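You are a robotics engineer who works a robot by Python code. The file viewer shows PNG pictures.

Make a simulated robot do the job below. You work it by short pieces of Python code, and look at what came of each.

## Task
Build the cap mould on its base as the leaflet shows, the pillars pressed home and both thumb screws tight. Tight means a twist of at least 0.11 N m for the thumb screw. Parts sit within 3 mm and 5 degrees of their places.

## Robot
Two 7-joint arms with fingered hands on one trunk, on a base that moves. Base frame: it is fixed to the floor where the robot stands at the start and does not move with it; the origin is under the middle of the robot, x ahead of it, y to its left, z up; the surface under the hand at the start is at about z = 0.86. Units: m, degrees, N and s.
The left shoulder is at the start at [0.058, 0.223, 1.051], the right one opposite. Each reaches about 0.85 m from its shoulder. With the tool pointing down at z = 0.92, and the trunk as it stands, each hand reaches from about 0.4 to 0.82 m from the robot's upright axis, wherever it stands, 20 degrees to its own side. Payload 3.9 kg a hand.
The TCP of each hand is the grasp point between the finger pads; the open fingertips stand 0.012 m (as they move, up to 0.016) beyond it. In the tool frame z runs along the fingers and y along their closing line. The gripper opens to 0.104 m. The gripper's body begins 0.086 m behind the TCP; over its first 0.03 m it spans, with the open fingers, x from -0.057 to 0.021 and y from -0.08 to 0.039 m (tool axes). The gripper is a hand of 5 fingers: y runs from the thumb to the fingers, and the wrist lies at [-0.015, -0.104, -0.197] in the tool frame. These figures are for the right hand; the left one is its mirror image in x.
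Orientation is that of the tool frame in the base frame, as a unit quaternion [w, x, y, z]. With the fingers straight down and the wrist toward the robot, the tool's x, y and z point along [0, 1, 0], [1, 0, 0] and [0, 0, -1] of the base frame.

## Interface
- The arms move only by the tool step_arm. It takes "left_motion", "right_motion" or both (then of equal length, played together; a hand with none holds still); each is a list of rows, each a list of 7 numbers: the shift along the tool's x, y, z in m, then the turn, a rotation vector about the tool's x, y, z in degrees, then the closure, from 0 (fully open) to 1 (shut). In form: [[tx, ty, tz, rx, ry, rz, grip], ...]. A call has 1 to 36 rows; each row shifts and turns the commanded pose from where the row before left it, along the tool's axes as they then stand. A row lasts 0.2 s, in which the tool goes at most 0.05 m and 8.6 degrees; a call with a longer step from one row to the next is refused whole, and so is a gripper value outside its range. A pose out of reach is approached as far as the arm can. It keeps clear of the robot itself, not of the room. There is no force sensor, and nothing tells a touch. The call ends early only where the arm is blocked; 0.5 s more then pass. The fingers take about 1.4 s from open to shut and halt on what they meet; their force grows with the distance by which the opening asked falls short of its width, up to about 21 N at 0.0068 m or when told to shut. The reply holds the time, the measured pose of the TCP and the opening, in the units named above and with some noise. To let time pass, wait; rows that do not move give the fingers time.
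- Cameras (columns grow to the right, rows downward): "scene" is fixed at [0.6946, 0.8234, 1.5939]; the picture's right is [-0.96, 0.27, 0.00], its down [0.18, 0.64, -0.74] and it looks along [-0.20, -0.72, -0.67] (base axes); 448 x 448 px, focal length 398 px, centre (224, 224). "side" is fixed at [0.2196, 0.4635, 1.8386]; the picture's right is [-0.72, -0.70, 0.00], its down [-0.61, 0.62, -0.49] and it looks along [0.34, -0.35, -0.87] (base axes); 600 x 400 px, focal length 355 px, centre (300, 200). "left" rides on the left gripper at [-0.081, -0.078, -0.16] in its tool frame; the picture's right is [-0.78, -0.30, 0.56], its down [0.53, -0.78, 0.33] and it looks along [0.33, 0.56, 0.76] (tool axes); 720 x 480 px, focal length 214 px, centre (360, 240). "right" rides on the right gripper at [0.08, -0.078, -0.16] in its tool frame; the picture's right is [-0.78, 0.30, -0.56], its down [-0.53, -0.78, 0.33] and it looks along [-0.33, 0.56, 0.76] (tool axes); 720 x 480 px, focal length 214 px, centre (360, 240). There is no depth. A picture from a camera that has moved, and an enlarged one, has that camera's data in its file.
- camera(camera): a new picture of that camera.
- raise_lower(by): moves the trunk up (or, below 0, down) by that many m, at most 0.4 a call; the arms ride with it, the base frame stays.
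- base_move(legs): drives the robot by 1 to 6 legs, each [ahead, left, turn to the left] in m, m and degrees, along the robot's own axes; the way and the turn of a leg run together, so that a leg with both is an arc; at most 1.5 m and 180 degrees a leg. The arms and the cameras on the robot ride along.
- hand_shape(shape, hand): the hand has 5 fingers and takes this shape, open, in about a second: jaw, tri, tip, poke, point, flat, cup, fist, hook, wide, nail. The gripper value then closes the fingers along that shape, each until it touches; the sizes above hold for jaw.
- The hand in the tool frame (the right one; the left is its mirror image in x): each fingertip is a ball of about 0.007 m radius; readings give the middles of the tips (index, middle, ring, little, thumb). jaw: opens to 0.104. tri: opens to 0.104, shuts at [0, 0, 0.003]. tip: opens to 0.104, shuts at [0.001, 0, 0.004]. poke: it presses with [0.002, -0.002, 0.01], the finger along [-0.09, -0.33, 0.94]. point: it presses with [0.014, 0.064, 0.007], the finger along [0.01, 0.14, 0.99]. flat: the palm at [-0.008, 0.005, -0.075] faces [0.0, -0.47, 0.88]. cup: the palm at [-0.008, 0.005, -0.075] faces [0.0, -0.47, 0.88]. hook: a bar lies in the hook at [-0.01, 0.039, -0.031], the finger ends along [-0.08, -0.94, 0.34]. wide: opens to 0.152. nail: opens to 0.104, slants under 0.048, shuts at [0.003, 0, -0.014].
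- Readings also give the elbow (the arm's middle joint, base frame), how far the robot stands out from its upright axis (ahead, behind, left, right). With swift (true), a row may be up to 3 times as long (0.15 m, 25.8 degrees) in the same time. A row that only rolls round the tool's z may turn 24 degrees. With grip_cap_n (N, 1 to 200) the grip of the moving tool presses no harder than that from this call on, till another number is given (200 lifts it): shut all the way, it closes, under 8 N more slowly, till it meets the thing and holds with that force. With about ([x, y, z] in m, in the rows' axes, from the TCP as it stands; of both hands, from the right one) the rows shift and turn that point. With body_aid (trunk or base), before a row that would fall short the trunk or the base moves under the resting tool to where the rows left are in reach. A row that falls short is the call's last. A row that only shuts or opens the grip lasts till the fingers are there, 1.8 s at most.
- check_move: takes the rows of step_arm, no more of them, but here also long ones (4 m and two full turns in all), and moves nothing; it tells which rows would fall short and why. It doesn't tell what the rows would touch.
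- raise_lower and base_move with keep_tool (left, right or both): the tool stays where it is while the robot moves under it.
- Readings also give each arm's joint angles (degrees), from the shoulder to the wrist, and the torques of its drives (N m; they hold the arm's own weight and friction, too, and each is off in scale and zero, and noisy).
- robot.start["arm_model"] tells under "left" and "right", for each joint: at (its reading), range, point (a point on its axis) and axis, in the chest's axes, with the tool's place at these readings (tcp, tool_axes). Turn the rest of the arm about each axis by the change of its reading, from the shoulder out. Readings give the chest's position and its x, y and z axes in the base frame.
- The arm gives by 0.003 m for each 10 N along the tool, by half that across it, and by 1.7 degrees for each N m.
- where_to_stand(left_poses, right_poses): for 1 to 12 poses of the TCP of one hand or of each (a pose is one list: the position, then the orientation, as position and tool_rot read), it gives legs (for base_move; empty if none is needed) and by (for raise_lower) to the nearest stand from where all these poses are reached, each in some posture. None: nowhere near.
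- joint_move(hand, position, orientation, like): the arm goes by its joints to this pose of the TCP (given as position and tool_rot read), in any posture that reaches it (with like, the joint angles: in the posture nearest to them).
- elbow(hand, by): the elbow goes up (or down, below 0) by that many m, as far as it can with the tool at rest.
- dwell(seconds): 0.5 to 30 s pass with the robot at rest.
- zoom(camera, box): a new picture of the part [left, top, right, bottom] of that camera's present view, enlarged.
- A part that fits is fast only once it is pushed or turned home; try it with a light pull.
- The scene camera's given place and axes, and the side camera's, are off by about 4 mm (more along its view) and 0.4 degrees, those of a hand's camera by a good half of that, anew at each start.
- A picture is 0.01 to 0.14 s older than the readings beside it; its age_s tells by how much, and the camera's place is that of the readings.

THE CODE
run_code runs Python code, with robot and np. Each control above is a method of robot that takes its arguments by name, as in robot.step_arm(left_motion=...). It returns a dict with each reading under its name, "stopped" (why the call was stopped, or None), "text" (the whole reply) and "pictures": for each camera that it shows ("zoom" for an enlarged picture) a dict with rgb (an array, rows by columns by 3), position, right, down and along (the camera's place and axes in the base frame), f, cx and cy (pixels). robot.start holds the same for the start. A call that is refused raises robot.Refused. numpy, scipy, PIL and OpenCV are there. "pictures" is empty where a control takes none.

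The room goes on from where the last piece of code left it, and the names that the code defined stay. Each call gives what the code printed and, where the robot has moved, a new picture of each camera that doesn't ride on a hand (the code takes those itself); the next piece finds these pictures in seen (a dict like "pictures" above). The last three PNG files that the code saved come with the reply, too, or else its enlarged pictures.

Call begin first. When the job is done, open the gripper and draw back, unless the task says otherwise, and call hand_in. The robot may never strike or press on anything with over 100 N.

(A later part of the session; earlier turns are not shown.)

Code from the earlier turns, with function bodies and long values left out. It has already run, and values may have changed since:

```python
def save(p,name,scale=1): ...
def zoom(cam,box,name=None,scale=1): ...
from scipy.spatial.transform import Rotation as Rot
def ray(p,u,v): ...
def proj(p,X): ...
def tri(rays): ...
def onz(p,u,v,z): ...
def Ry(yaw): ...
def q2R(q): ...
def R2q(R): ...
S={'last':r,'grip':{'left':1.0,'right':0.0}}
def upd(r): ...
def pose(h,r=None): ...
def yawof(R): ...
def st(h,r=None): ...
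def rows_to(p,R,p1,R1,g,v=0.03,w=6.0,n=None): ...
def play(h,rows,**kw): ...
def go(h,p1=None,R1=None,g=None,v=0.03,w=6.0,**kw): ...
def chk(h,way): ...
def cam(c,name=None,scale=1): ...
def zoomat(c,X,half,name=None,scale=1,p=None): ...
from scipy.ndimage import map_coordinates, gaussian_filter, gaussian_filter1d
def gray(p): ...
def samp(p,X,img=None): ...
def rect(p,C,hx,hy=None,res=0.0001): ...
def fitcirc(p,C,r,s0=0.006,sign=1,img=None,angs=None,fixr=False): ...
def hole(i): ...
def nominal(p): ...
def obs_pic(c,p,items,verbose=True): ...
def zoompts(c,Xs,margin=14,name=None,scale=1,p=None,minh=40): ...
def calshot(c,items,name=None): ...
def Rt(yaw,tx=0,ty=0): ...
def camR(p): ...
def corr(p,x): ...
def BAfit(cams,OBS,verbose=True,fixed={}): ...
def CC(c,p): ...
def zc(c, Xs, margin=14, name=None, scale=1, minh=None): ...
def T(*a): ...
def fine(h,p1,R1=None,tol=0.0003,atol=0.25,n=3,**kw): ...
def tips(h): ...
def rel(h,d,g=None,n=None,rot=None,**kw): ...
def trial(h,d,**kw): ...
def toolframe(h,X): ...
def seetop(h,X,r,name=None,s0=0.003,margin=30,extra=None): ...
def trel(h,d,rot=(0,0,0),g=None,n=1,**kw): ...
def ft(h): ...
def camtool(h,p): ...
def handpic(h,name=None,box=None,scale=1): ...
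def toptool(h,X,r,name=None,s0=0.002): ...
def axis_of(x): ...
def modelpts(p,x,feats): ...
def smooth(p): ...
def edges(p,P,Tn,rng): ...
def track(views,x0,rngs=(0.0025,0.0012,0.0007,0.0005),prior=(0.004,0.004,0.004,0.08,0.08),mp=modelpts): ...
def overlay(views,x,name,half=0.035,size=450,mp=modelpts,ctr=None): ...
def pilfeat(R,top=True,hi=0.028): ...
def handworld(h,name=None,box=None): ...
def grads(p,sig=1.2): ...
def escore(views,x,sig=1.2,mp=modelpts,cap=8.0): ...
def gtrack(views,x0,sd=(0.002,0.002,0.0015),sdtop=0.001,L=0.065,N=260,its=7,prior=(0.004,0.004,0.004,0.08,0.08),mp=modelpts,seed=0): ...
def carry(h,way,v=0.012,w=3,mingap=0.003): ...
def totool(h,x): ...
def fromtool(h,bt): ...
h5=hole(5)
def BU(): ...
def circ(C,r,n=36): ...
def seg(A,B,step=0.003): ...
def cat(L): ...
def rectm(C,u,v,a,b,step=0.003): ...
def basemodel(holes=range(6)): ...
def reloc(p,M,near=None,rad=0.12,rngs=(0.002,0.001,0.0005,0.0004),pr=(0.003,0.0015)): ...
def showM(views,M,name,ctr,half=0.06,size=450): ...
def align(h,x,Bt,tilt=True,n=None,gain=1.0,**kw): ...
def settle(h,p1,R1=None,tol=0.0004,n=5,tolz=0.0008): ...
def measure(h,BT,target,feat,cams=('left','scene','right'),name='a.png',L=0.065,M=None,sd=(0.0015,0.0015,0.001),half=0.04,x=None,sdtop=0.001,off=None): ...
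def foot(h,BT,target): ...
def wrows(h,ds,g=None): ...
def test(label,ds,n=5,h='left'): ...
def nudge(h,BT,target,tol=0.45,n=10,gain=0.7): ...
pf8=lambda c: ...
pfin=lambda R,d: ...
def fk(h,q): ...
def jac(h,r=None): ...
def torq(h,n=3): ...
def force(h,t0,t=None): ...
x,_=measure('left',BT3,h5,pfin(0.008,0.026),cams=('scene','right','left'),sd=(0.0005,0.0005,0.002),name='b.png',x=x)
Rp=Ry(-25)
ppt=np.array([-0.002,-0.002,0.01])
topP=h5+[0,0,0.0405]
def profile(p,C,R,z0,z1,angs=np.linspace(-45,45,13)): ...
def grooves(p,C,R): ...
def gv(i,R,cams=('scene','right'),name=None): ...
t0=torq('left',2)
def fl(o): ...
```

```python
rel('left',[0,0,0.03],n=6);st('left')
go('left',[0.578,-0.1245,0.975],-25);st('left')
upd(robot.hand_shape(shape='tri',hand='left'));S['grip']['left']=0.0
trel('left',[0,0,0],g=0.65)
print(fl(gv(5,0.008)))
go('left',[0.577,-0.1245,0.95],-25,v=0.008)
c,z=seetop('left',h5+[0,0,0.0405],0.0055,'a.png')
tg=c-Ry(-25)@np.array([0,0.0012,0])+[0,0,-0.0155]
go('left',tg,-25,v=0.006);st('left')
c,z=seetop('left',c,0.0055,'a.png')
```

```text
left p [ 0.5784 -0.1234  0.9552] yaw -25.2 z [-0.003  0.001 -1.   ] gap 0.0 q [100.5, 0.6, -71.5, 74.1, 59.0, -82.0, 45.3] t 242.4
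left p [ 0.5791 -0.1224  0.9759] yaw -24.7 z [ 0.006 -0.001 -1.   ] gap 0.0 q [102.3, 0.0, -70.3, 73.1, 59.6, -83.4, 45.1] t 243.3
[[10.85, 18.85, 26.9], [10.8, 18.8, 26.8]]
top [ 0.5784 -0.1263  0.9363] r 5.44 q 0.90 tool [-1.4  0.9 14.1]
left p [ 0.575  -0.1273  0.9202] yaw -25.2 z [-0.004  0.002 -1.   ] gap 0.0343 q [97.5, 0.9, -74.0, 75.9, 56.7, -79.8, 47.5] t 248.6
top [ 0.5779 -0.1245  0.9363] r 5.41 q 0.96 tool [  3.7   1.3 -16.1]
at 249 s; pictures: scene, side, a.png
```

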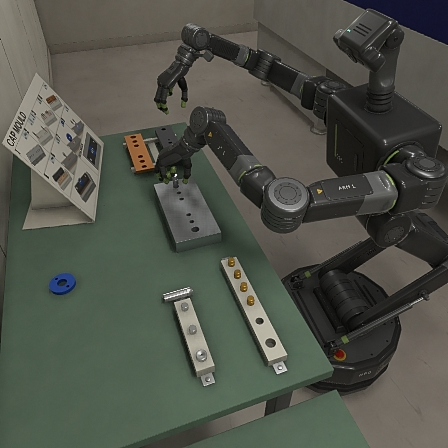

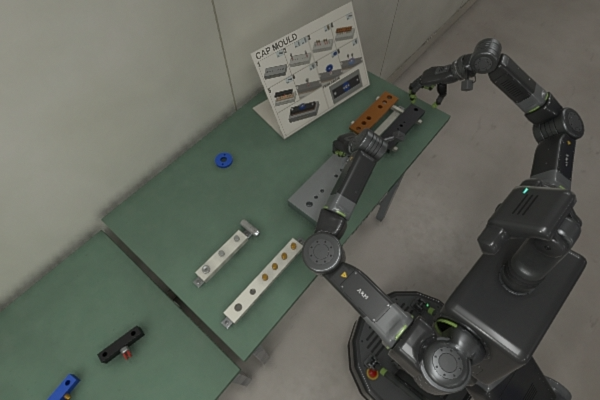

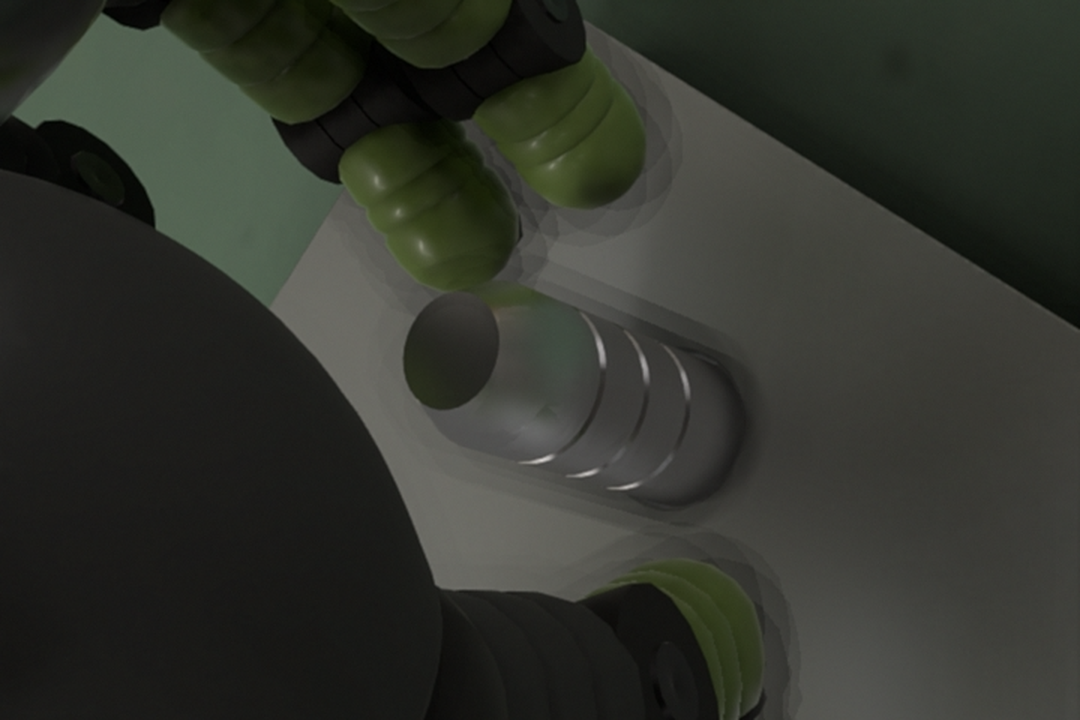

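```python
CM={h:list(pose(h)) for h in ['left','right']}
def anchor(h): CM[h]=list(pose(h))
def play(h,rows,contact=False,**kw):
    for i in range(0,len(rows),36):
        r=upd(robot.step_arm(**{h+'_motion':rows[i:i+36]},**kw))
        p,R=CM[h]
        for w in rows[i:i+36]:
            p=p+R@np.array(w[:3]);R=R@Rot.from_rotvec(np.radians(w[3:6])).as_matrix()
        pm,Rm=pose(h)
        if r.get('stopped'):p,R=pm,Rm
        elif not contact:
            if np.linalg.norm(pm-p)>0.006: print('!! off command',((pm-p)*1e3).round(1));p=pm
            p=p+0.25*(pm-p);R=R@Rot.from_rotvec(0.4*Rot.from_matrix(R.T@Rm).as_rotvec()).as_matrix()
        CM[h]=[p,R]
        if r.get('stopped'): break
    S['grip'][h]=rows[-1][6]
    return r
def go(h,p1=None,R1=None,g=None,v=0.03,w=6.0,**kw):
    p,R=CM[h]
    if p1 is None:p1=p
    if R1 is None:R1=R
    if np.isscalar(R1):R1=Ry(R1)
    if g is None:g=S['grip'][h]
    return play(h,rows_to(p,R,np.array(p1,float),R1,g,v,w),**kw)
trel('left',[0.003,0,0]);c,z=seetop('left',c,0.0055)
trel('left',[0,0,0],g=1.0,grip_cap_n=5);ft('left');t0=torq('left',2);print(fl(gv(5,0.008)),pose('left')[0])
for i in range(2):
    rel('left',[0,0,0.002],contact=True);t=torq('left',1);print(pose('left')[0],force('left',t0,t).round(1),fl(gv(5,0.008,name='a.png')));ft('left')
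```

```text
top [ 0.5787 -0.1257  0.9363] r 5.45 q 0.99 tool [ -1.6   2.2 -16.2]
gap 0.0061 [[-8.6, 12.2, 3.5], [8.5, 11.0, 4.4], [-0.7, -13.1, 3.4]] t 250.6
[[10.95, 19.05, 27.05], [10.85, 18.7, 26.75]] [ 0.5771 -0.1235  0.92  ]
[ 0.5766 -0.1248  0.9205] [0.6 0.3 3.3] [[10.95, 19.1, 27.05], [10.9, 18.65, 26.75]]
gap 0.0062 [[-9.4, 12.5, 3.8], [9.6, 10.2, 4.5], [0.2, -11.8, 3.2]] t 252.8
[ 0.5765 -0.1236  0.9214] [ 0.9 -0.9  5.8] [[10.9, 19.05, 27.0], [10.85, 18.65, 26.7]]
gap 0.0062 [[-9.9, 11.4, 3.8], [9.6, 10.2, 4.5], [-0.2, -11.7, 2.7]] t 254.0
at 254 s; pictures: scene, side, a.png
```

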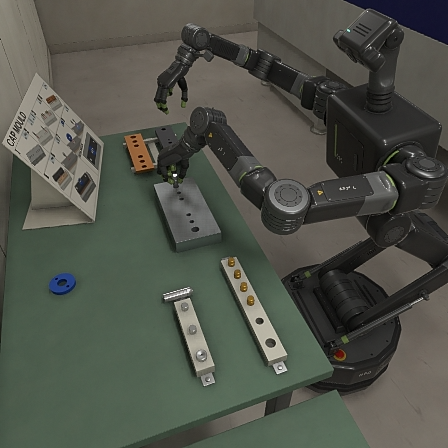

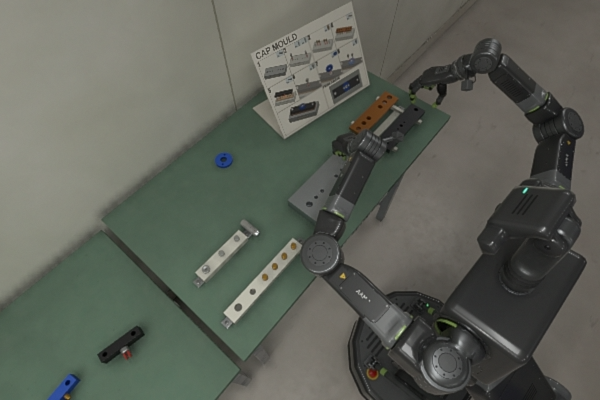

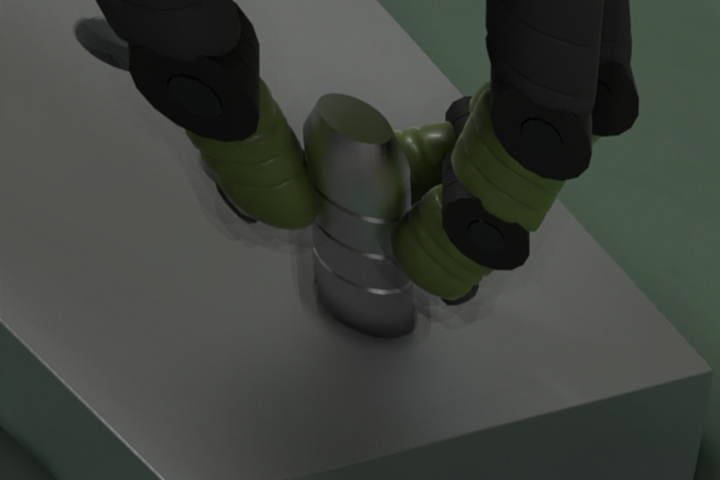

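```python
rel('left',[0,0,-0.003],contact=True)
trel('left',[0,0,0],g=0.65,contact=True)
rel('left',[0,0,0.06],n=5);anchor('left')
print(fl(gv(5,0.008)))
def Rax(a,w,th):
    a=np.array(a,float);a/=np.linalg.norm(a);w=np.array(w,float);w-=a*(w@a);w/=np.linalg.norm(w);t=np.radians(th)
    z=np.sin(t)*a+np.cos(t)*w;x=np.cos(t)*a-np.sin(t)*w;return np.stack([x,np.cross(z,x),z],1)
aL=np.array([0.0653,0.0051,0]);aL/=np.linalg.norm(aL)
Rpick=Rax(aL,[0,0,-1],30)
Rplace=Rax([0,0,-1],[0.26,-0.97,0],30)
chk('left',[([0.6,0.1,1.0],-40),([0.62,0.244,0.97],-85),([0.62,0.244,0.93],Rpick),([0.641,0.244,0.875],Rpick),([0.641,0.22,0.96],Rpick),([0.6,0.12,0.97],Rplace),([0.563,0.071,0.915],Rplace)])
```

```text
[[10.85, 18.85, 26.9], [10.8, 18.8, 26.8]]
every row is in reach
left fingertips at the last pose, as now bent (base frame): [[0.588, 0.07, 0.923], [0.586, 0.079, 0.908], [0.539, 0.127, 0.924], [0.535, 0.138, 0.918], [0.538, 0.062, 0.916]]
at 258 s; pictures: scene, side, 469_zoom.png, 471_zoom.png
```

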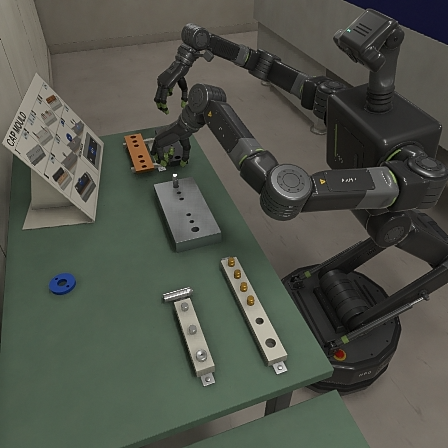

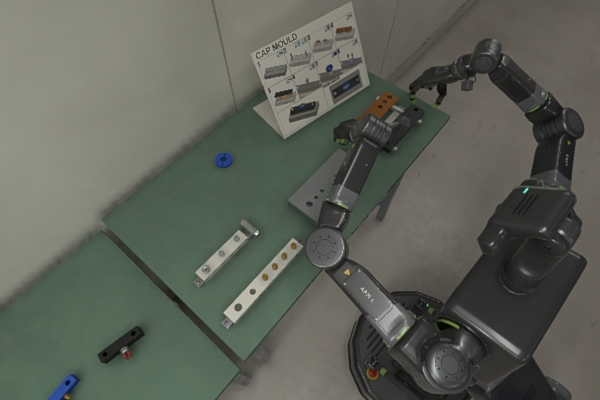

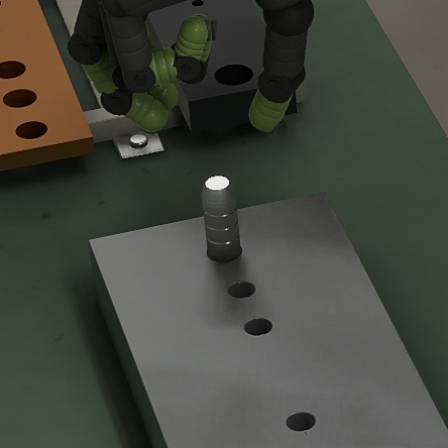

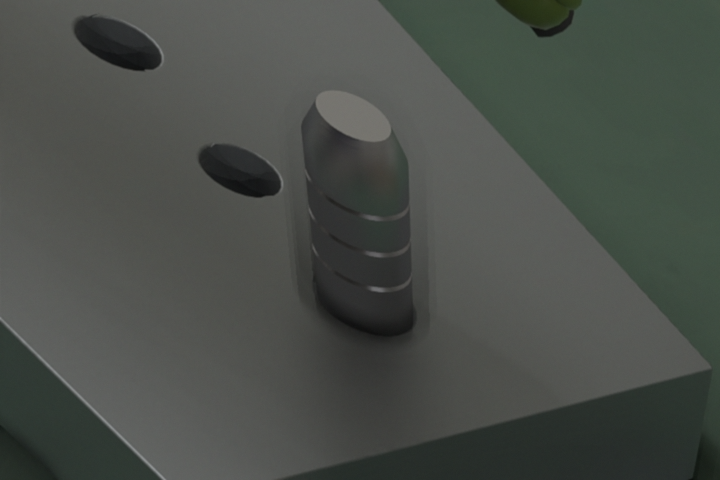

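```python
go('left',[0.6,0.1,1.0],-40);go('left',[0.62,0.244,0.97],-85,g=0.68);go('left',[0.625,0.243,0.925],Rpick,v=0.015);st('left')
vl=zc('left',[[0.676,0.2466,0.87],[0.611,0.2415,0.87],[0.637,0.3,0.895]],margin=25,name='a.png',scale=1.5)
vs=zc('scene',[[0.64,0.25,0.89]],name='b.png',scale=2)
vd=zc('side',[[0.64,0.25,0.89]],name='c.png',scale=1.5)
```

```text
left p [0.6232 0.2428 0.9264] yaw -85.2 z [ 0.499  0.046 -0.866] gap 0.0348 q [80.4, 49.0, -49.5, 86.1, 91.3, -71.0, -65.5] t 263.6
at 264 s; pictures: scene, side, a.png, b.png, c.png
```

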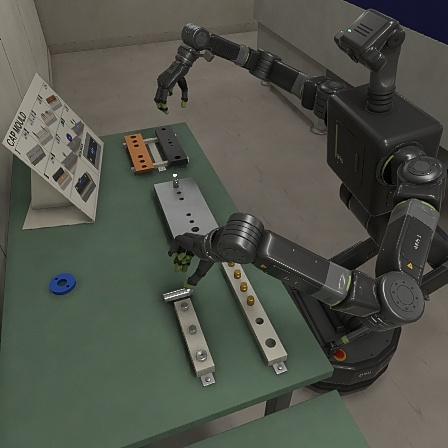

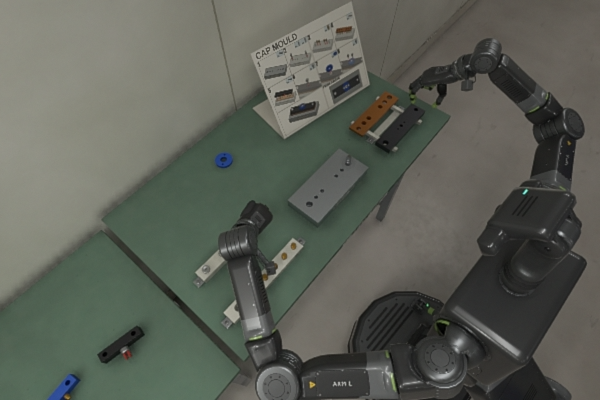

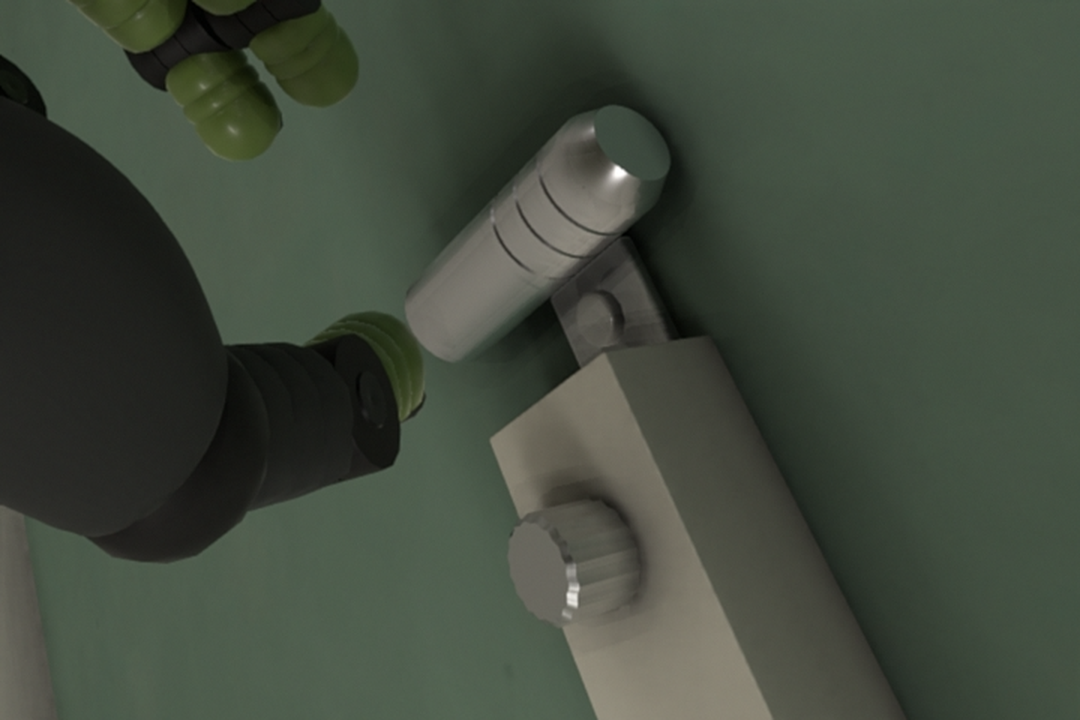

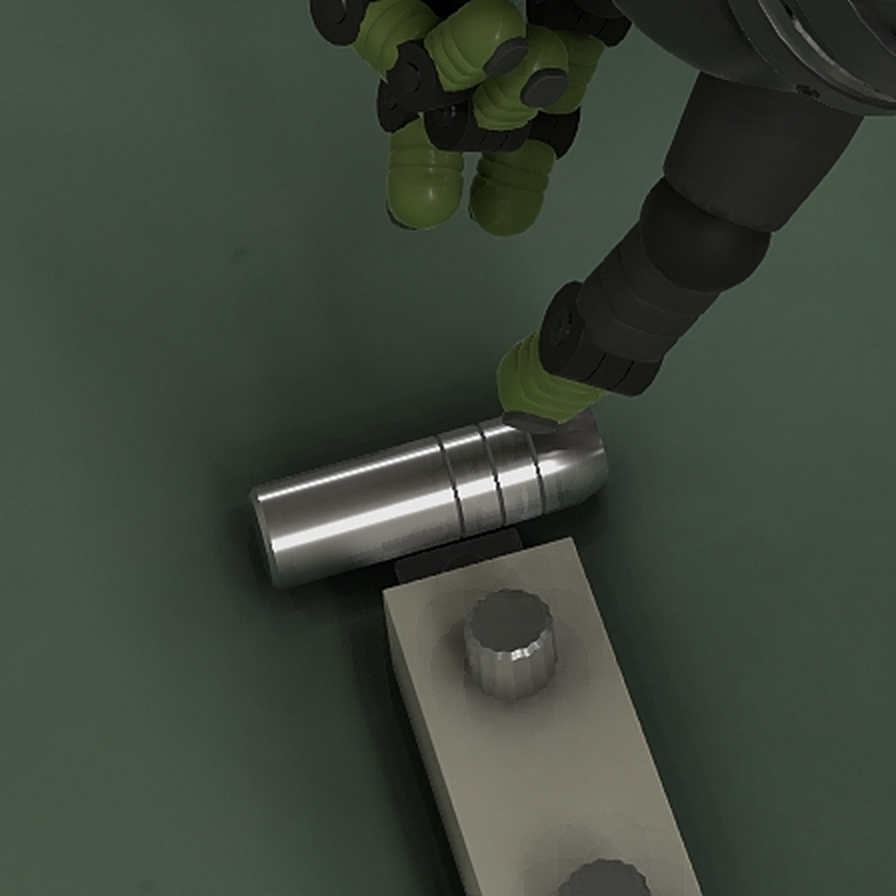

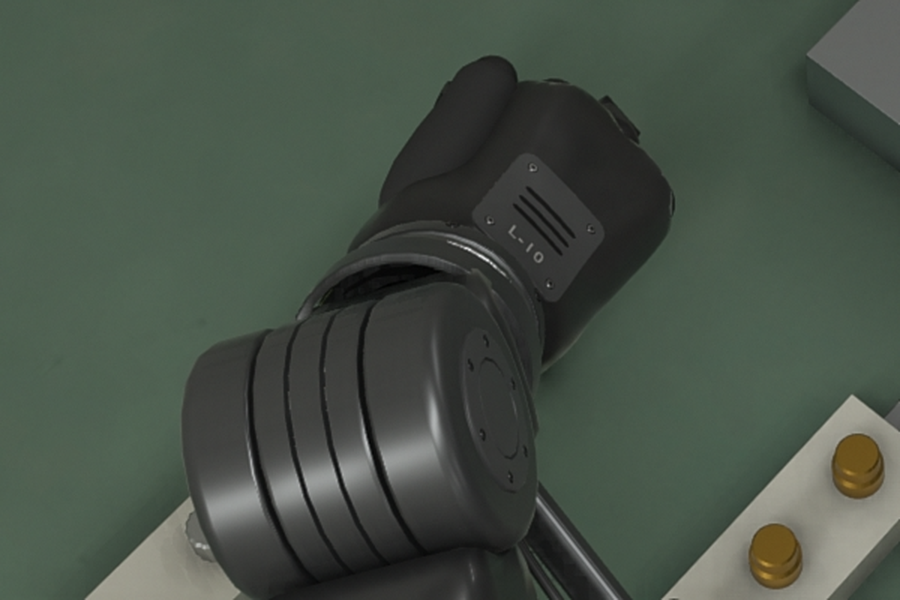

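```python
print('rack corner near-top',T((vl,606,353,1.5),(vs,571,538,2)))
print('rack corner far-top',T((vl,490,438,1.5),(vs,383,591,2)))
print('pillar top',T((vl,632,142,1.5),(vs,598,450,2)))
print('screw top',T((vl,540,574,1.5),(vs,511,620,2)))
print('tab corner',T((vl,625,237,1.5),(vs,516,529,2)),T((vl,553,299,1.5),(vs,393,559,2)))
print('tab screw',T((vl,594,318,1.5),(vs,464,570,2)))
print('rack foot',onz(vl,708/1.5,336/1.5,0.860))
def mp_any(p,x,feats):
    # lying part: x=[foot xyz, dy/dx, dz/dx], axis toward -x
    Q=np.array([[0,0,-1],[0,1,0],[1,0,0.]])
    q=dict(position=Q.T@p['position']);P,Tn=modelpts(q,np.array([*(Q.T@x[:3]),x[3],x[4]]),feats);return P@Q.T,Tn@Q.T
views=[(vl,[('sil',0.002,0.053,0.01),('arc',0.001,0.01,-80,80),('arc',0.065,0.0075,0,353)]),(vs,[('sil',0.002,0.045,0.01)])]
xl,q=track(views,np.array([0.676,0.2466,0.8705,0,-0.078]),mp=mp_any,rngs=(0.003,0.002,0.001,0.0005));print(xl,q)
overlay(views,xl,'a.png',0.045,600,mp=mp_any)
print(tips('left'))
```

```text
rack corner near-top (array([0.6212, 0.2729, 0.8841]), array([0.16, 0.16]))
rack corner far-top (array([0.6568, 0.2753, 0.8842]), array([0.22, 0.22]))
pillar top (array([0.6104, 0.2423, 0.8699]), array([0.66, 0.66]))
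screw top (array([0.6368, 0.2992, 0.8989]), array([0.1, 0.1]))
tab corner (array([0.6285, 0.2517, 0.8625]), array([0.07, 0.07])) (array([0.6523, 0.2533, 0.8631]), array([0.57, 0.57]))
tab screw (array([0.6401, 0.2616, 0.8663]), array([0.33, 0.33]))
rack foot [0.6225 0.2727 0.86  ]
[ 0.6757  0.2475  0.8707 -0.0144 -0.0905] ['146/172', '80/84']
[[0.6191 0.2184 0.9194]
 [0.6356 0.2201 0.9276]
 [0.6164 0.2492 0.9865]
 [0.6227 0.2509 0.9985]
 [0.6221 0.2667 0.9235]]
at 264 s; pictures: a.png
```

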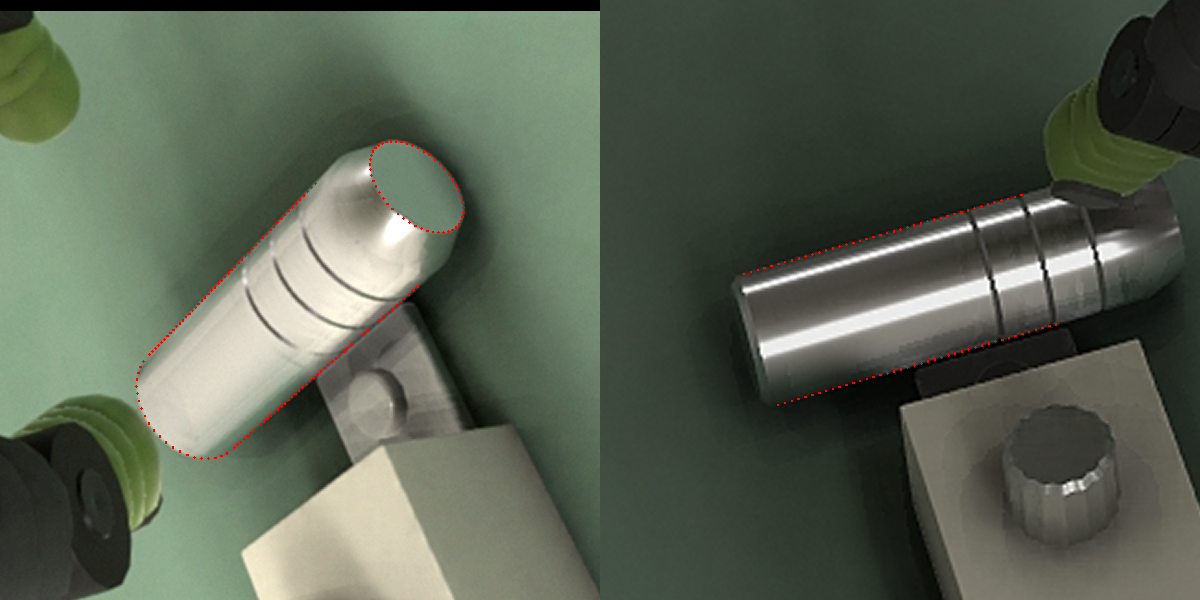

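```python
go('left',[0.625,0.243,0.96],Rpick,v=0.015);go('left',[0.643,0.2445,0.96],5)
upd(robot.hand_shape(shape='tip',hand='left'));S['grip']['left']=0.0
go('left',[0.643,0.2445,0.90],5,g=0.18,v=0.012);st('left');print(S['last']['left_fingertips'])
def lying(x0,name,cams=('left','scene')):
    Q=np.array([[0,0,-1],[0,1,0],[1,0,0.]]);a=Q@axis_of(x0);views=[]
    for c in cams:
        v=zc(c,[x0[:3],x0[:3]+0.065*a],margin=25 if c in('left','right') else 10)
        views.append((v,[('sil',0.002,0.053,0.01),('arc',0.001,0.01,-80,80),('arc',0.065,0.0075,0,353)] if c=='left' else [('sil',0.002,0.05,0.01)]))
    x,q=track(views,x0,mp=mp_any,rngs=(0.003,0.002,0.001,0.0005),prior=(0.003,0.003,0.001,0.01,0.05));a=Q@axis_of(x)
    print('foot',x[:3],'top',x[:3]+0.065*a,q);overlay(views,x,name,0.06,600,mp=mp_any);return x,a
xl,al=lying(xl,'a.png');print(tips('left'))
```

```text
left p [0.6423 0.2444 0.9015] yaw 4.9 z [ 0.003  0.    -1.   ] gap 0.0855 q [83.9, 40.7, -56.9, 88.2, 50.7, -84.8, 42.4] t 271.0
[[0.0002, 0.0486, 0.0041], [0.0097, -0.0041, -0.0475], [0.0247, -0.0072, -0.0551], [0.036, -0.0082, -0.061], [-0.0001, -0.0492, 0.0024]]
foot [0.6759 0.2473 0.8707] top [0.6111 0.2425 0.8708] ['153/172', '61/96']
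[[0.6907 0.2488 0.8975]
 [0.6372 0.2537 0.949 ]
 [0.6328 0.2684 0.9566]
 [0.6309 0.2796 0.9625]
 [0.5933 0.2401 0.899 ]]
at 271 s; pictures: scene, side, a.png
```

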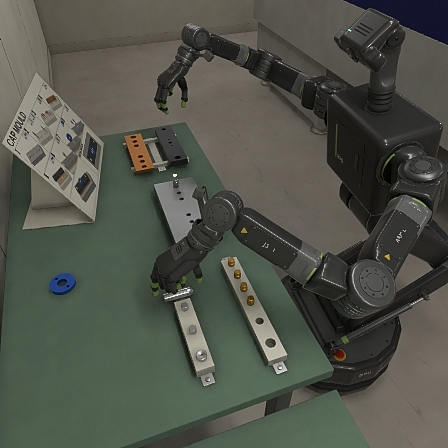

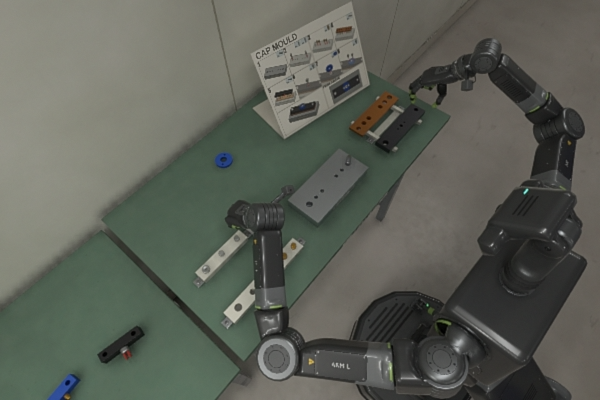

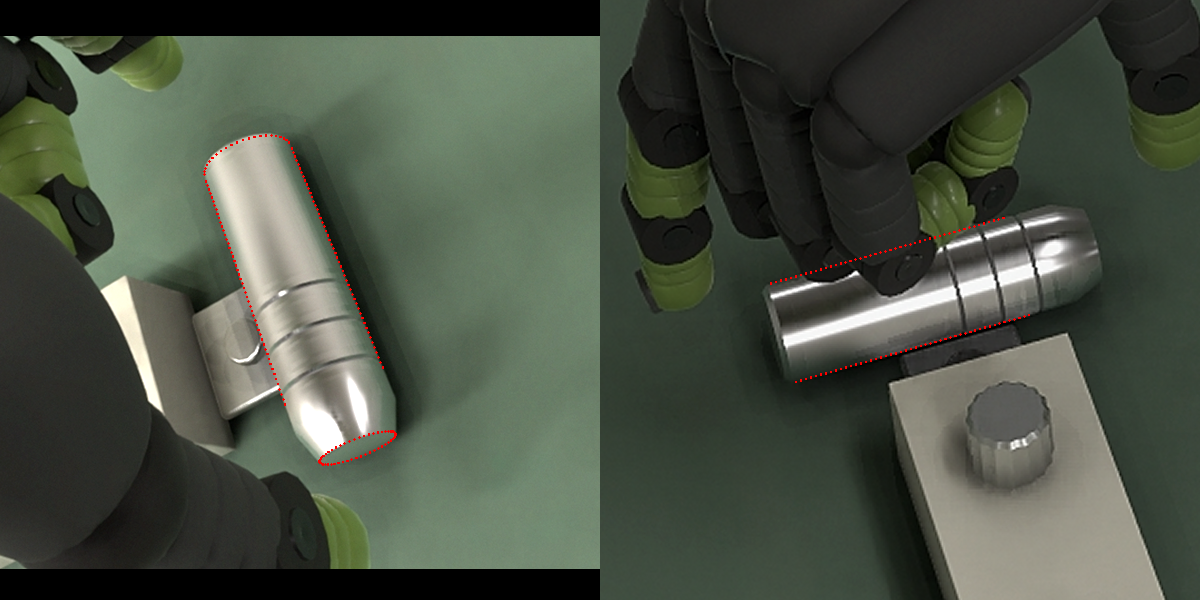

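```python
go('left',[0.6440,0.2448,0.8755],4.5,v=0.006);st('left');print(tips('left')[[0,4]])
xl,al=lying(xl,'a.png')
trel('left',[0,0,0],g=1.0,grip_cap_n=5);upd(robot.dwell(seconds=0.5));ft('left');print(tips('left')[[0,4]])
xl,al=lying(xl,'b.png')
```

```text
left p [0.6433 0.2448 0.8763] yaw 4.3 z [-0.001 -0.001 -1.   ] gap 0.0855 q [81.1, 41.0, -57.3, 88.3, 49.4, -82.0, 42.4] t 272.3
[[0.6917 0.2486 0.8721]
 [0.5942 0.241  0.874 ]]
foot [0.6754 0.2471 0.8703] top [0.6106 0.2422 0.8707] ['151/172', '45/96']
gap 0.0634 [[-1.2, 37.4, 3.4], [9.4, -4.3, -55.4], [0.4, -39.4, 3.0]] t 274.4
[[0.6806 0.2463 0.8728]
 [0.6039 0.2421 0.8734]]
foot [0.6759 0.2474 0.8702] top [0.6111 0.243  0.8704] ['132/172', '50/96']
at 274 s; pictures: scene, side, a.png, b.png
```

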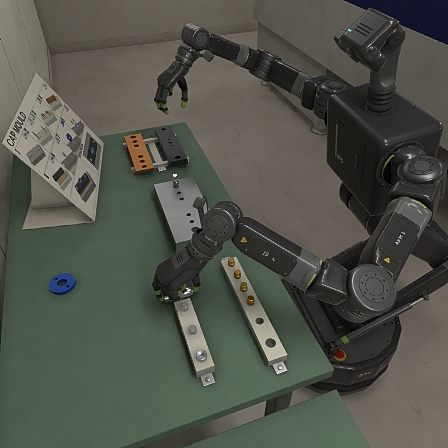

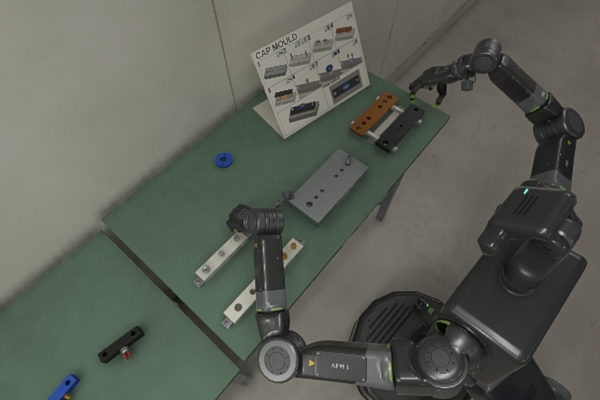

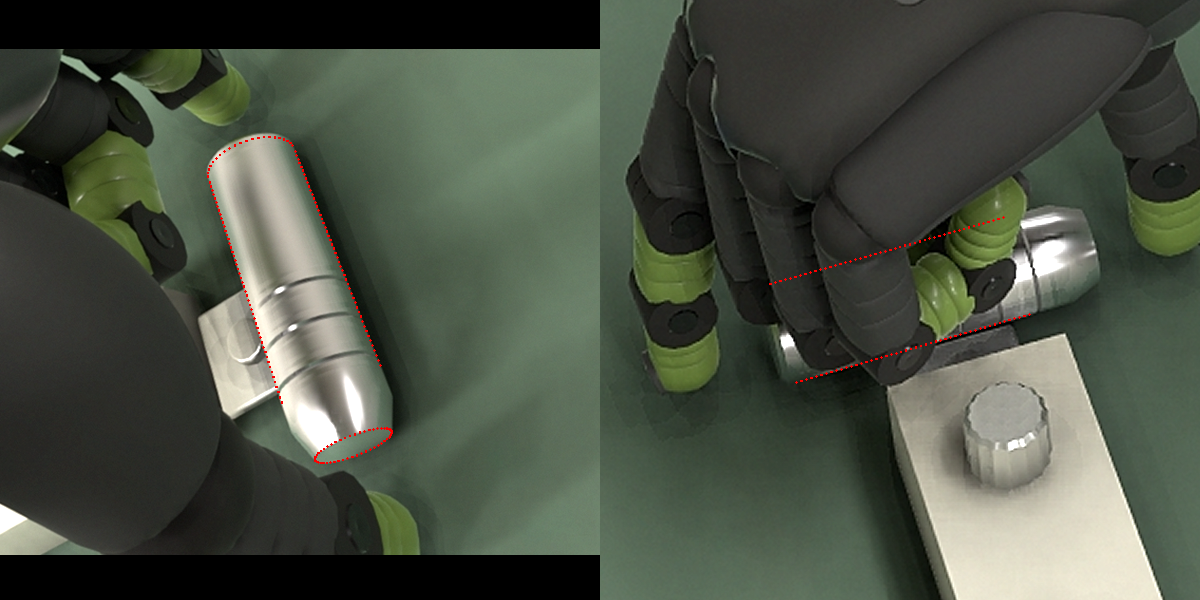

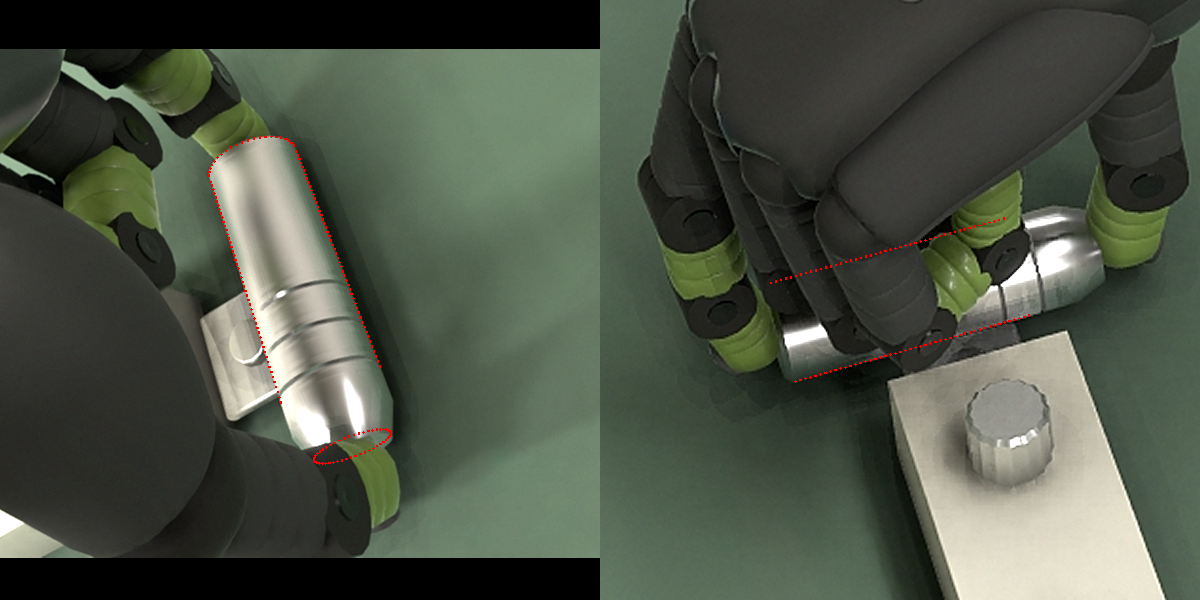

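```python
p0=CM['left'][0].copy()
go('left',p0+[0,-0.004,0.002],v=0.002);ft('left')
go('left',p0+[0.003,-0.05,0.002],v=0.005);ft('left')
go('left',p0+[0.003,-0.05,-0.0008],v=0.001,contact=True);upd(robot.dwell(seconds=1));ft('left');st('left')
x0=xl+[0.003,-0.05,0,0,0]
xl,al=lying(x0,'a.png')
trel('left',[0,0,0],g=0.3);ft('left')
xl,al=lying(xl,'b.png')
upd(robot.dwell(seconds=2));xl,al=lying(xl,'b.png')
```

```text
gap 0.0634 [[-1.2, 37.4, 3.4], [8.8, -3.3, -56.8], [0.4, -39.4, 3.0]] t 275.4
gap 0.0634 [[-1.2, 37.4, 3.4], [8.8, -3.3, -56.8], [0.4, -39.4, 3.0]] t 277.7
gap 0.063 [[-1.2, 37.4, 3.4], [8.8, -3.3, -56.8], [-0.7, -40.3, 2.7]] t 279.6
left p [0.6472 0.1949 0.8757] yaw 4.3 z [-0.001 -0.001 -1.   ] gap 0.063 q [82.9, 35.3, -60.1, 87.5, 47.1, -83.9, 47.3] t 279.6
foot [0.6797 0.1973 0.8697] top [0.6148 0.1929 0.8699] ['136/172', '46/96']
gap 0.0733 [[-0.3, 42.8, 4.1], [8.9, -3.9, -47.6], [-0.7, -43.8, 2.9]] t 281.0
foot [0.6784 0.1969 0.8693] top [0.6136 0.1923 0.8696] ['151/172', '44/96']
foot [0.6784 0.1969 0.8693] top [0.6136 0.1924 0.8696] ['150/172', '44/96']
at 283 s; pictures: scene, side, a.png, b.png
```

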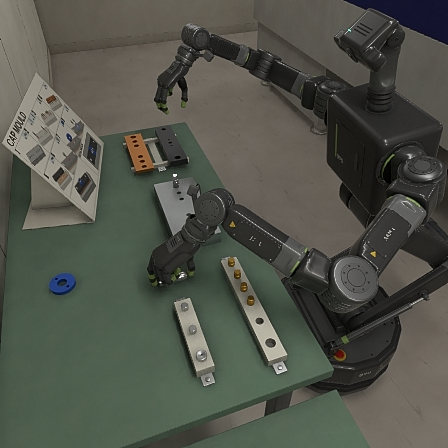

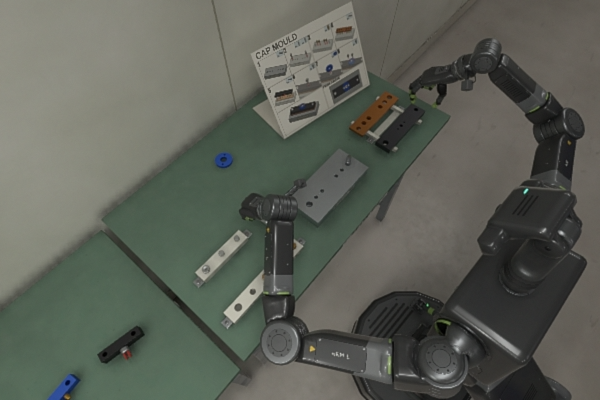

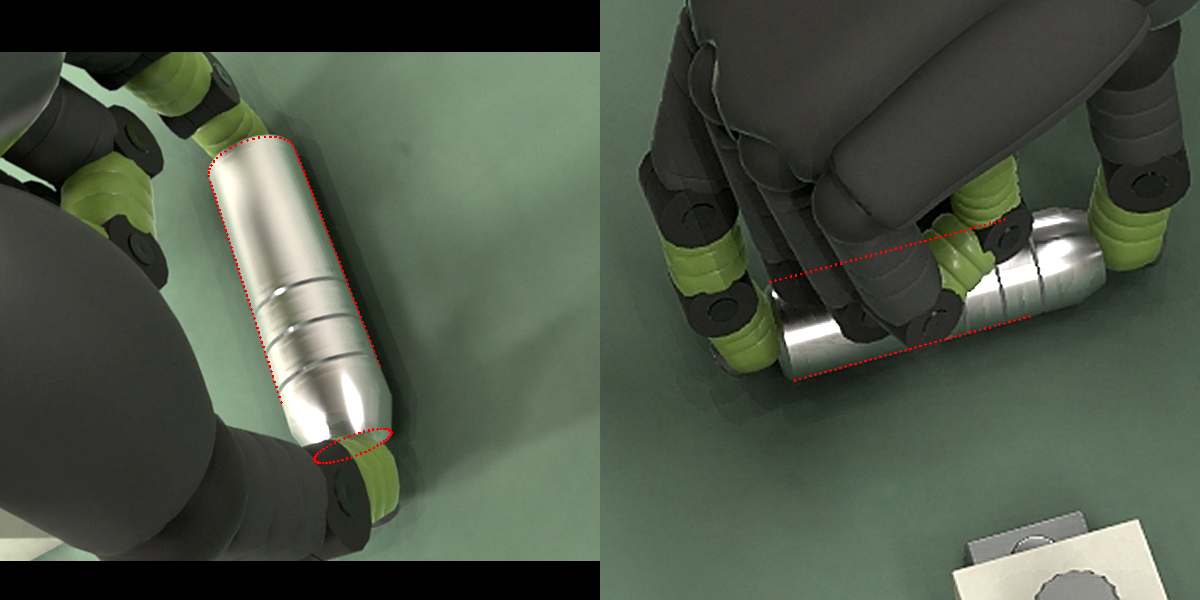

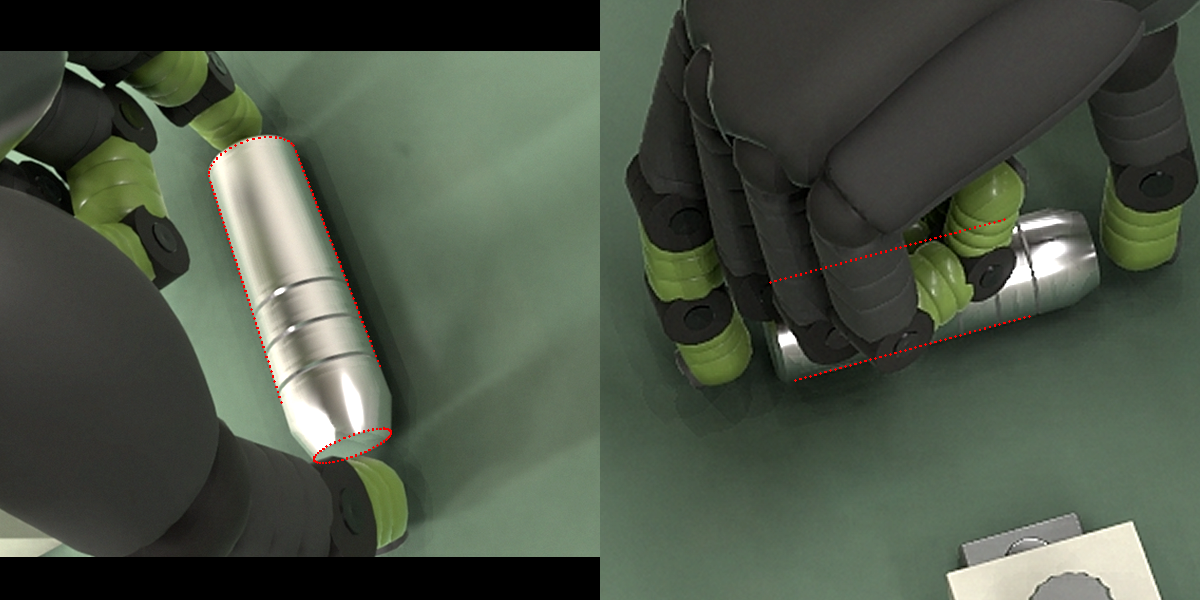

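```python
trel('left',[0,0,0],g=0.18);rel('left',[0,0,0.07],n=6);anchor('left')
upd(robot.hand_shape(shape='tri',hand='left'));S['grip']['left']=0.0
go('left',[0.63,0.195,0.96],-85,g=0.6)
Rpick=Rax(-al,[0,0,-1],26)
G=xl[:3]+0.036*al;G[2]=0.8722
Tp=G-Rpick@np.array([0,0.0008,0.0035])
go('left',Tp+[0,0,0.025],Rpick,v=0.012);st('left')
xl,al=lying(xl,'a.png');print(tips('left')[[0,1,4]])
```

```text
left p [0.6403 0.1937 0.901 ] yaw -86.2 z [ 0.436  0.03  -0.9  ] gap 0.0408 q [78.4, 38.8, -46.9, 80.4, 85.2, -74.4, -63.2] t 291.3
foot [0.6801 0.1953 0.8667] top [0.6153 0.1904 0.8673] ['124/172', '55/96']
[[0.6359 0.1651 0.8935]
 [0.6533 0.1659 0.9007]
 [0.6405 0.2227 0.8975]]
at 291 s; pictures: scene, side, a.png
```

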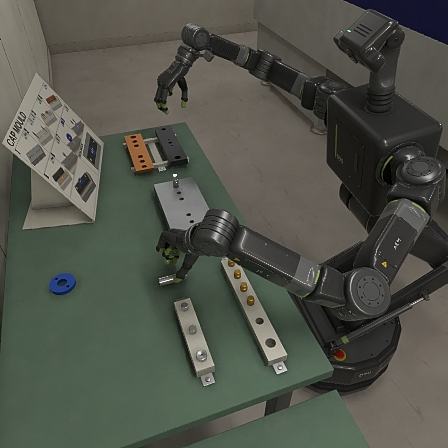

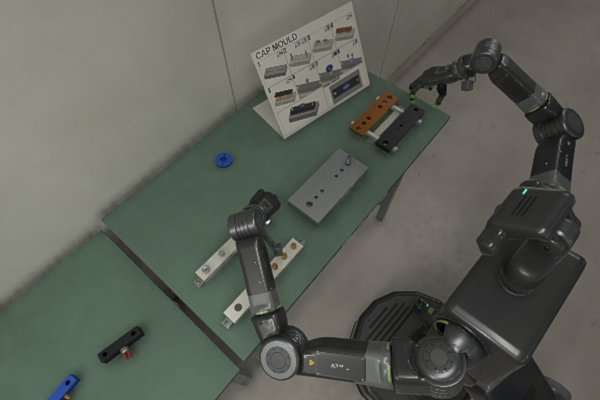

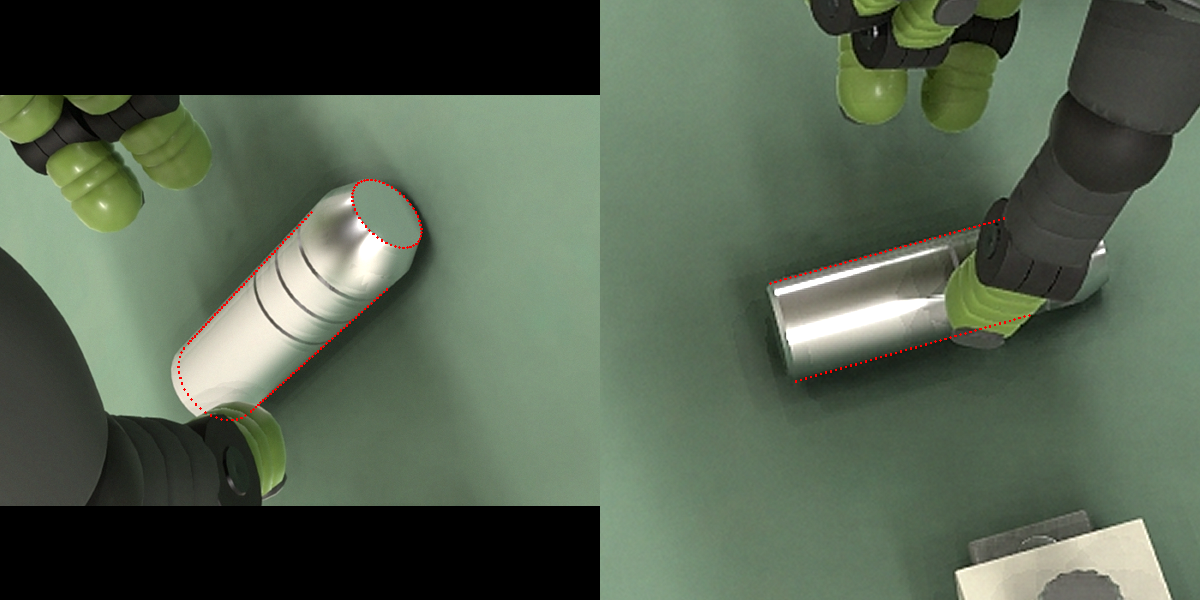

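```python
def lying1(x0,name,feat=None):
    Q=np.array([[0,0,-1],[0,1,0],[1,0,0.]]);a=Q@axis_of(x0);x0=x0.copy();x0[2]=0.8702;x0[3]=0
    v=zc('left',[x0[:3],x0[:3]+0.065*a],margin=25)
    views=[(v,feat or [('sil',0.002,0.053,0.01),('arc',0.001,0.01,-80,80),('arc',0.065,0.0075,0,353)])]
    x,q=track(views,x0,mp=mp_any,rngs=(0.003,0.002,0.001,0.0005),prior=(0.003,0.003,0.00015,0.0005,0.05));a=Q@axis_of(x)
    print('foot',x[:3],'top',x[:3]+0.065*a,q,'grip pt in tool',(toolframe('left',x[:3]+0.036*a)*1e3).round(1));overlay(views,x,name,0.06,600,mp=mp_any);return x,a
xl,al=lying1(np.array([0.6784,0.1969,0.87,0,-0.07]),'a.png')
G=xl[:3]+0.036*al;G[2]=0.8725
Tp=G-Rpick@np.array([0,0.0008,0.0035])
go('left',Tp+[0,0,0.002],Rpick,v=0.005);st('left');print(tips('left')[[0,1,4]])
xl,al=lying1(xl,'b.png')
```

```text
foot [0.6781 0.1969 0.8704] top [0.6133 0.1915 0.8697] ['160/172'] grip pt in tool [-11.8  -0.1  28.7]
left p [0.6403 0.1954 0.8771] yaw -86.0 z [ 0.434  0.029 -0.9  ] gap 0.0408 q [75.6, 39.2, -46.9, 80.8, 84.6, -72.2, -64.3] t 292.7
[[0.636  0.1667 0.8697]
 [0.6534 0.1676 0.8769]
 [0.6404 0.2244 0.8735]]
foot [0.6802 0.1947 0.8681] top [0.6154 0.1898 0.8682] ['130/172'] grip pt in tool [-0.5  3.7  9.7]
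at 293 s; pictures: scene, side, a.png, b.png
```

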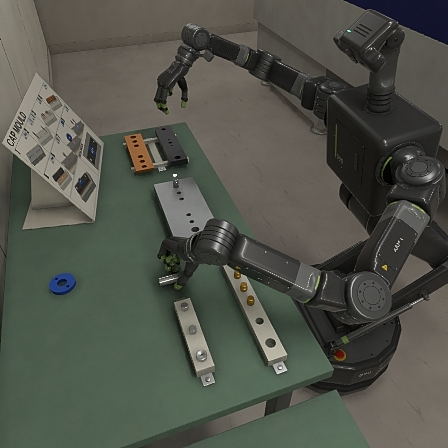

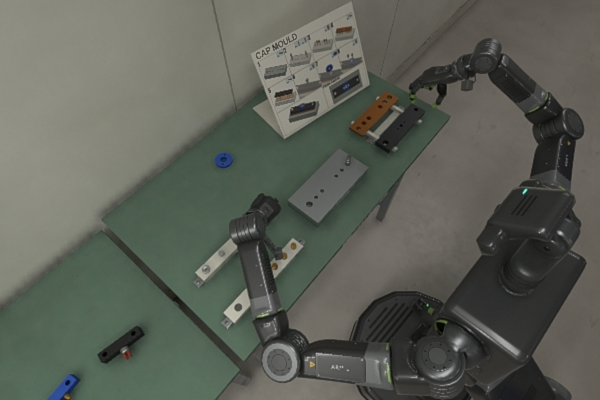

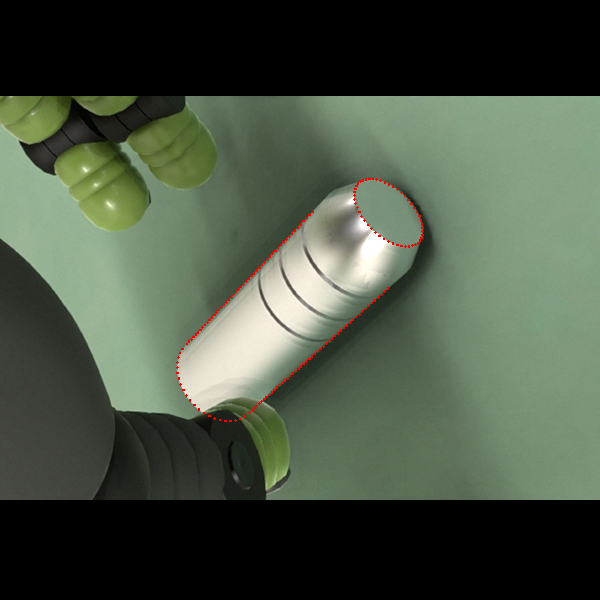

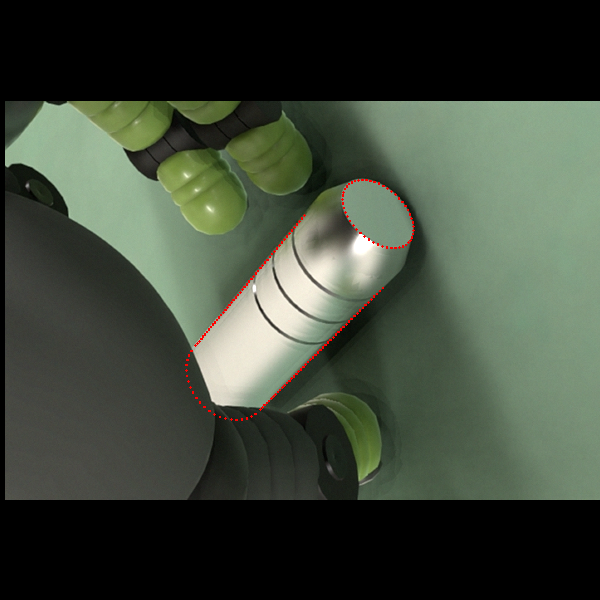

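```python
rel('left',[0,-0.001,-0.0012],g=0.7);st('left');print(tips('left')[[0,1,4]])
trel('left',[0,0,0],g=1.0,grip_cap_n=6);upd(robot.dwell(seconds=0.5));ft('left');handworld('left','a.png')
rel('left',[0,0,0.005],n=3);ft('left');handworld('left','b.png')
upd(robot.dwell(seconds=5));ft('left');handworld('left','c.png');st('left')
```

```text
left p [0.6417 0.1923 0.8762] yaw -85.9 z [ 0.434  0.027 -0.9  ] gap 0.0357 q [75.5, 39.0, -46.9, 80.7, 84.5, -72.0, -64.3] t 293.3
[[0.6368 0.1667 0.8688]
 [0.6534 0.1681 0.8762]
 [0.6416 0.2157 0.8741]]
gap 0.0247 [[-9.2, 18.0, 4.0], [9.2, 17.9, 2.8], [0.4, -14.6, 0.7]] t 295.1
gap 0.0225 [[-8.8, 16.7, 3.8], [9.2, 17.0, 4.2], [1.0, -13.4, 1.2]] t 296.2
gap 0.0127 [[-8.5, 14.1, 4.3], [8.8, 11.3, 4.6], [-0.4, -14.1, 2.7]] t 301.2
left p [0.642  0.1928 0.881 ] yaw -86.0 z [ 0.434  0.029 -0.9  ] gap 0.0127 q [76.0, 38.9, -46.9, 80.7, 84.5, -72.5, -64.0] t 301.2
at 301 s; pictures: scene, side, a.png, b.png, c.png
```

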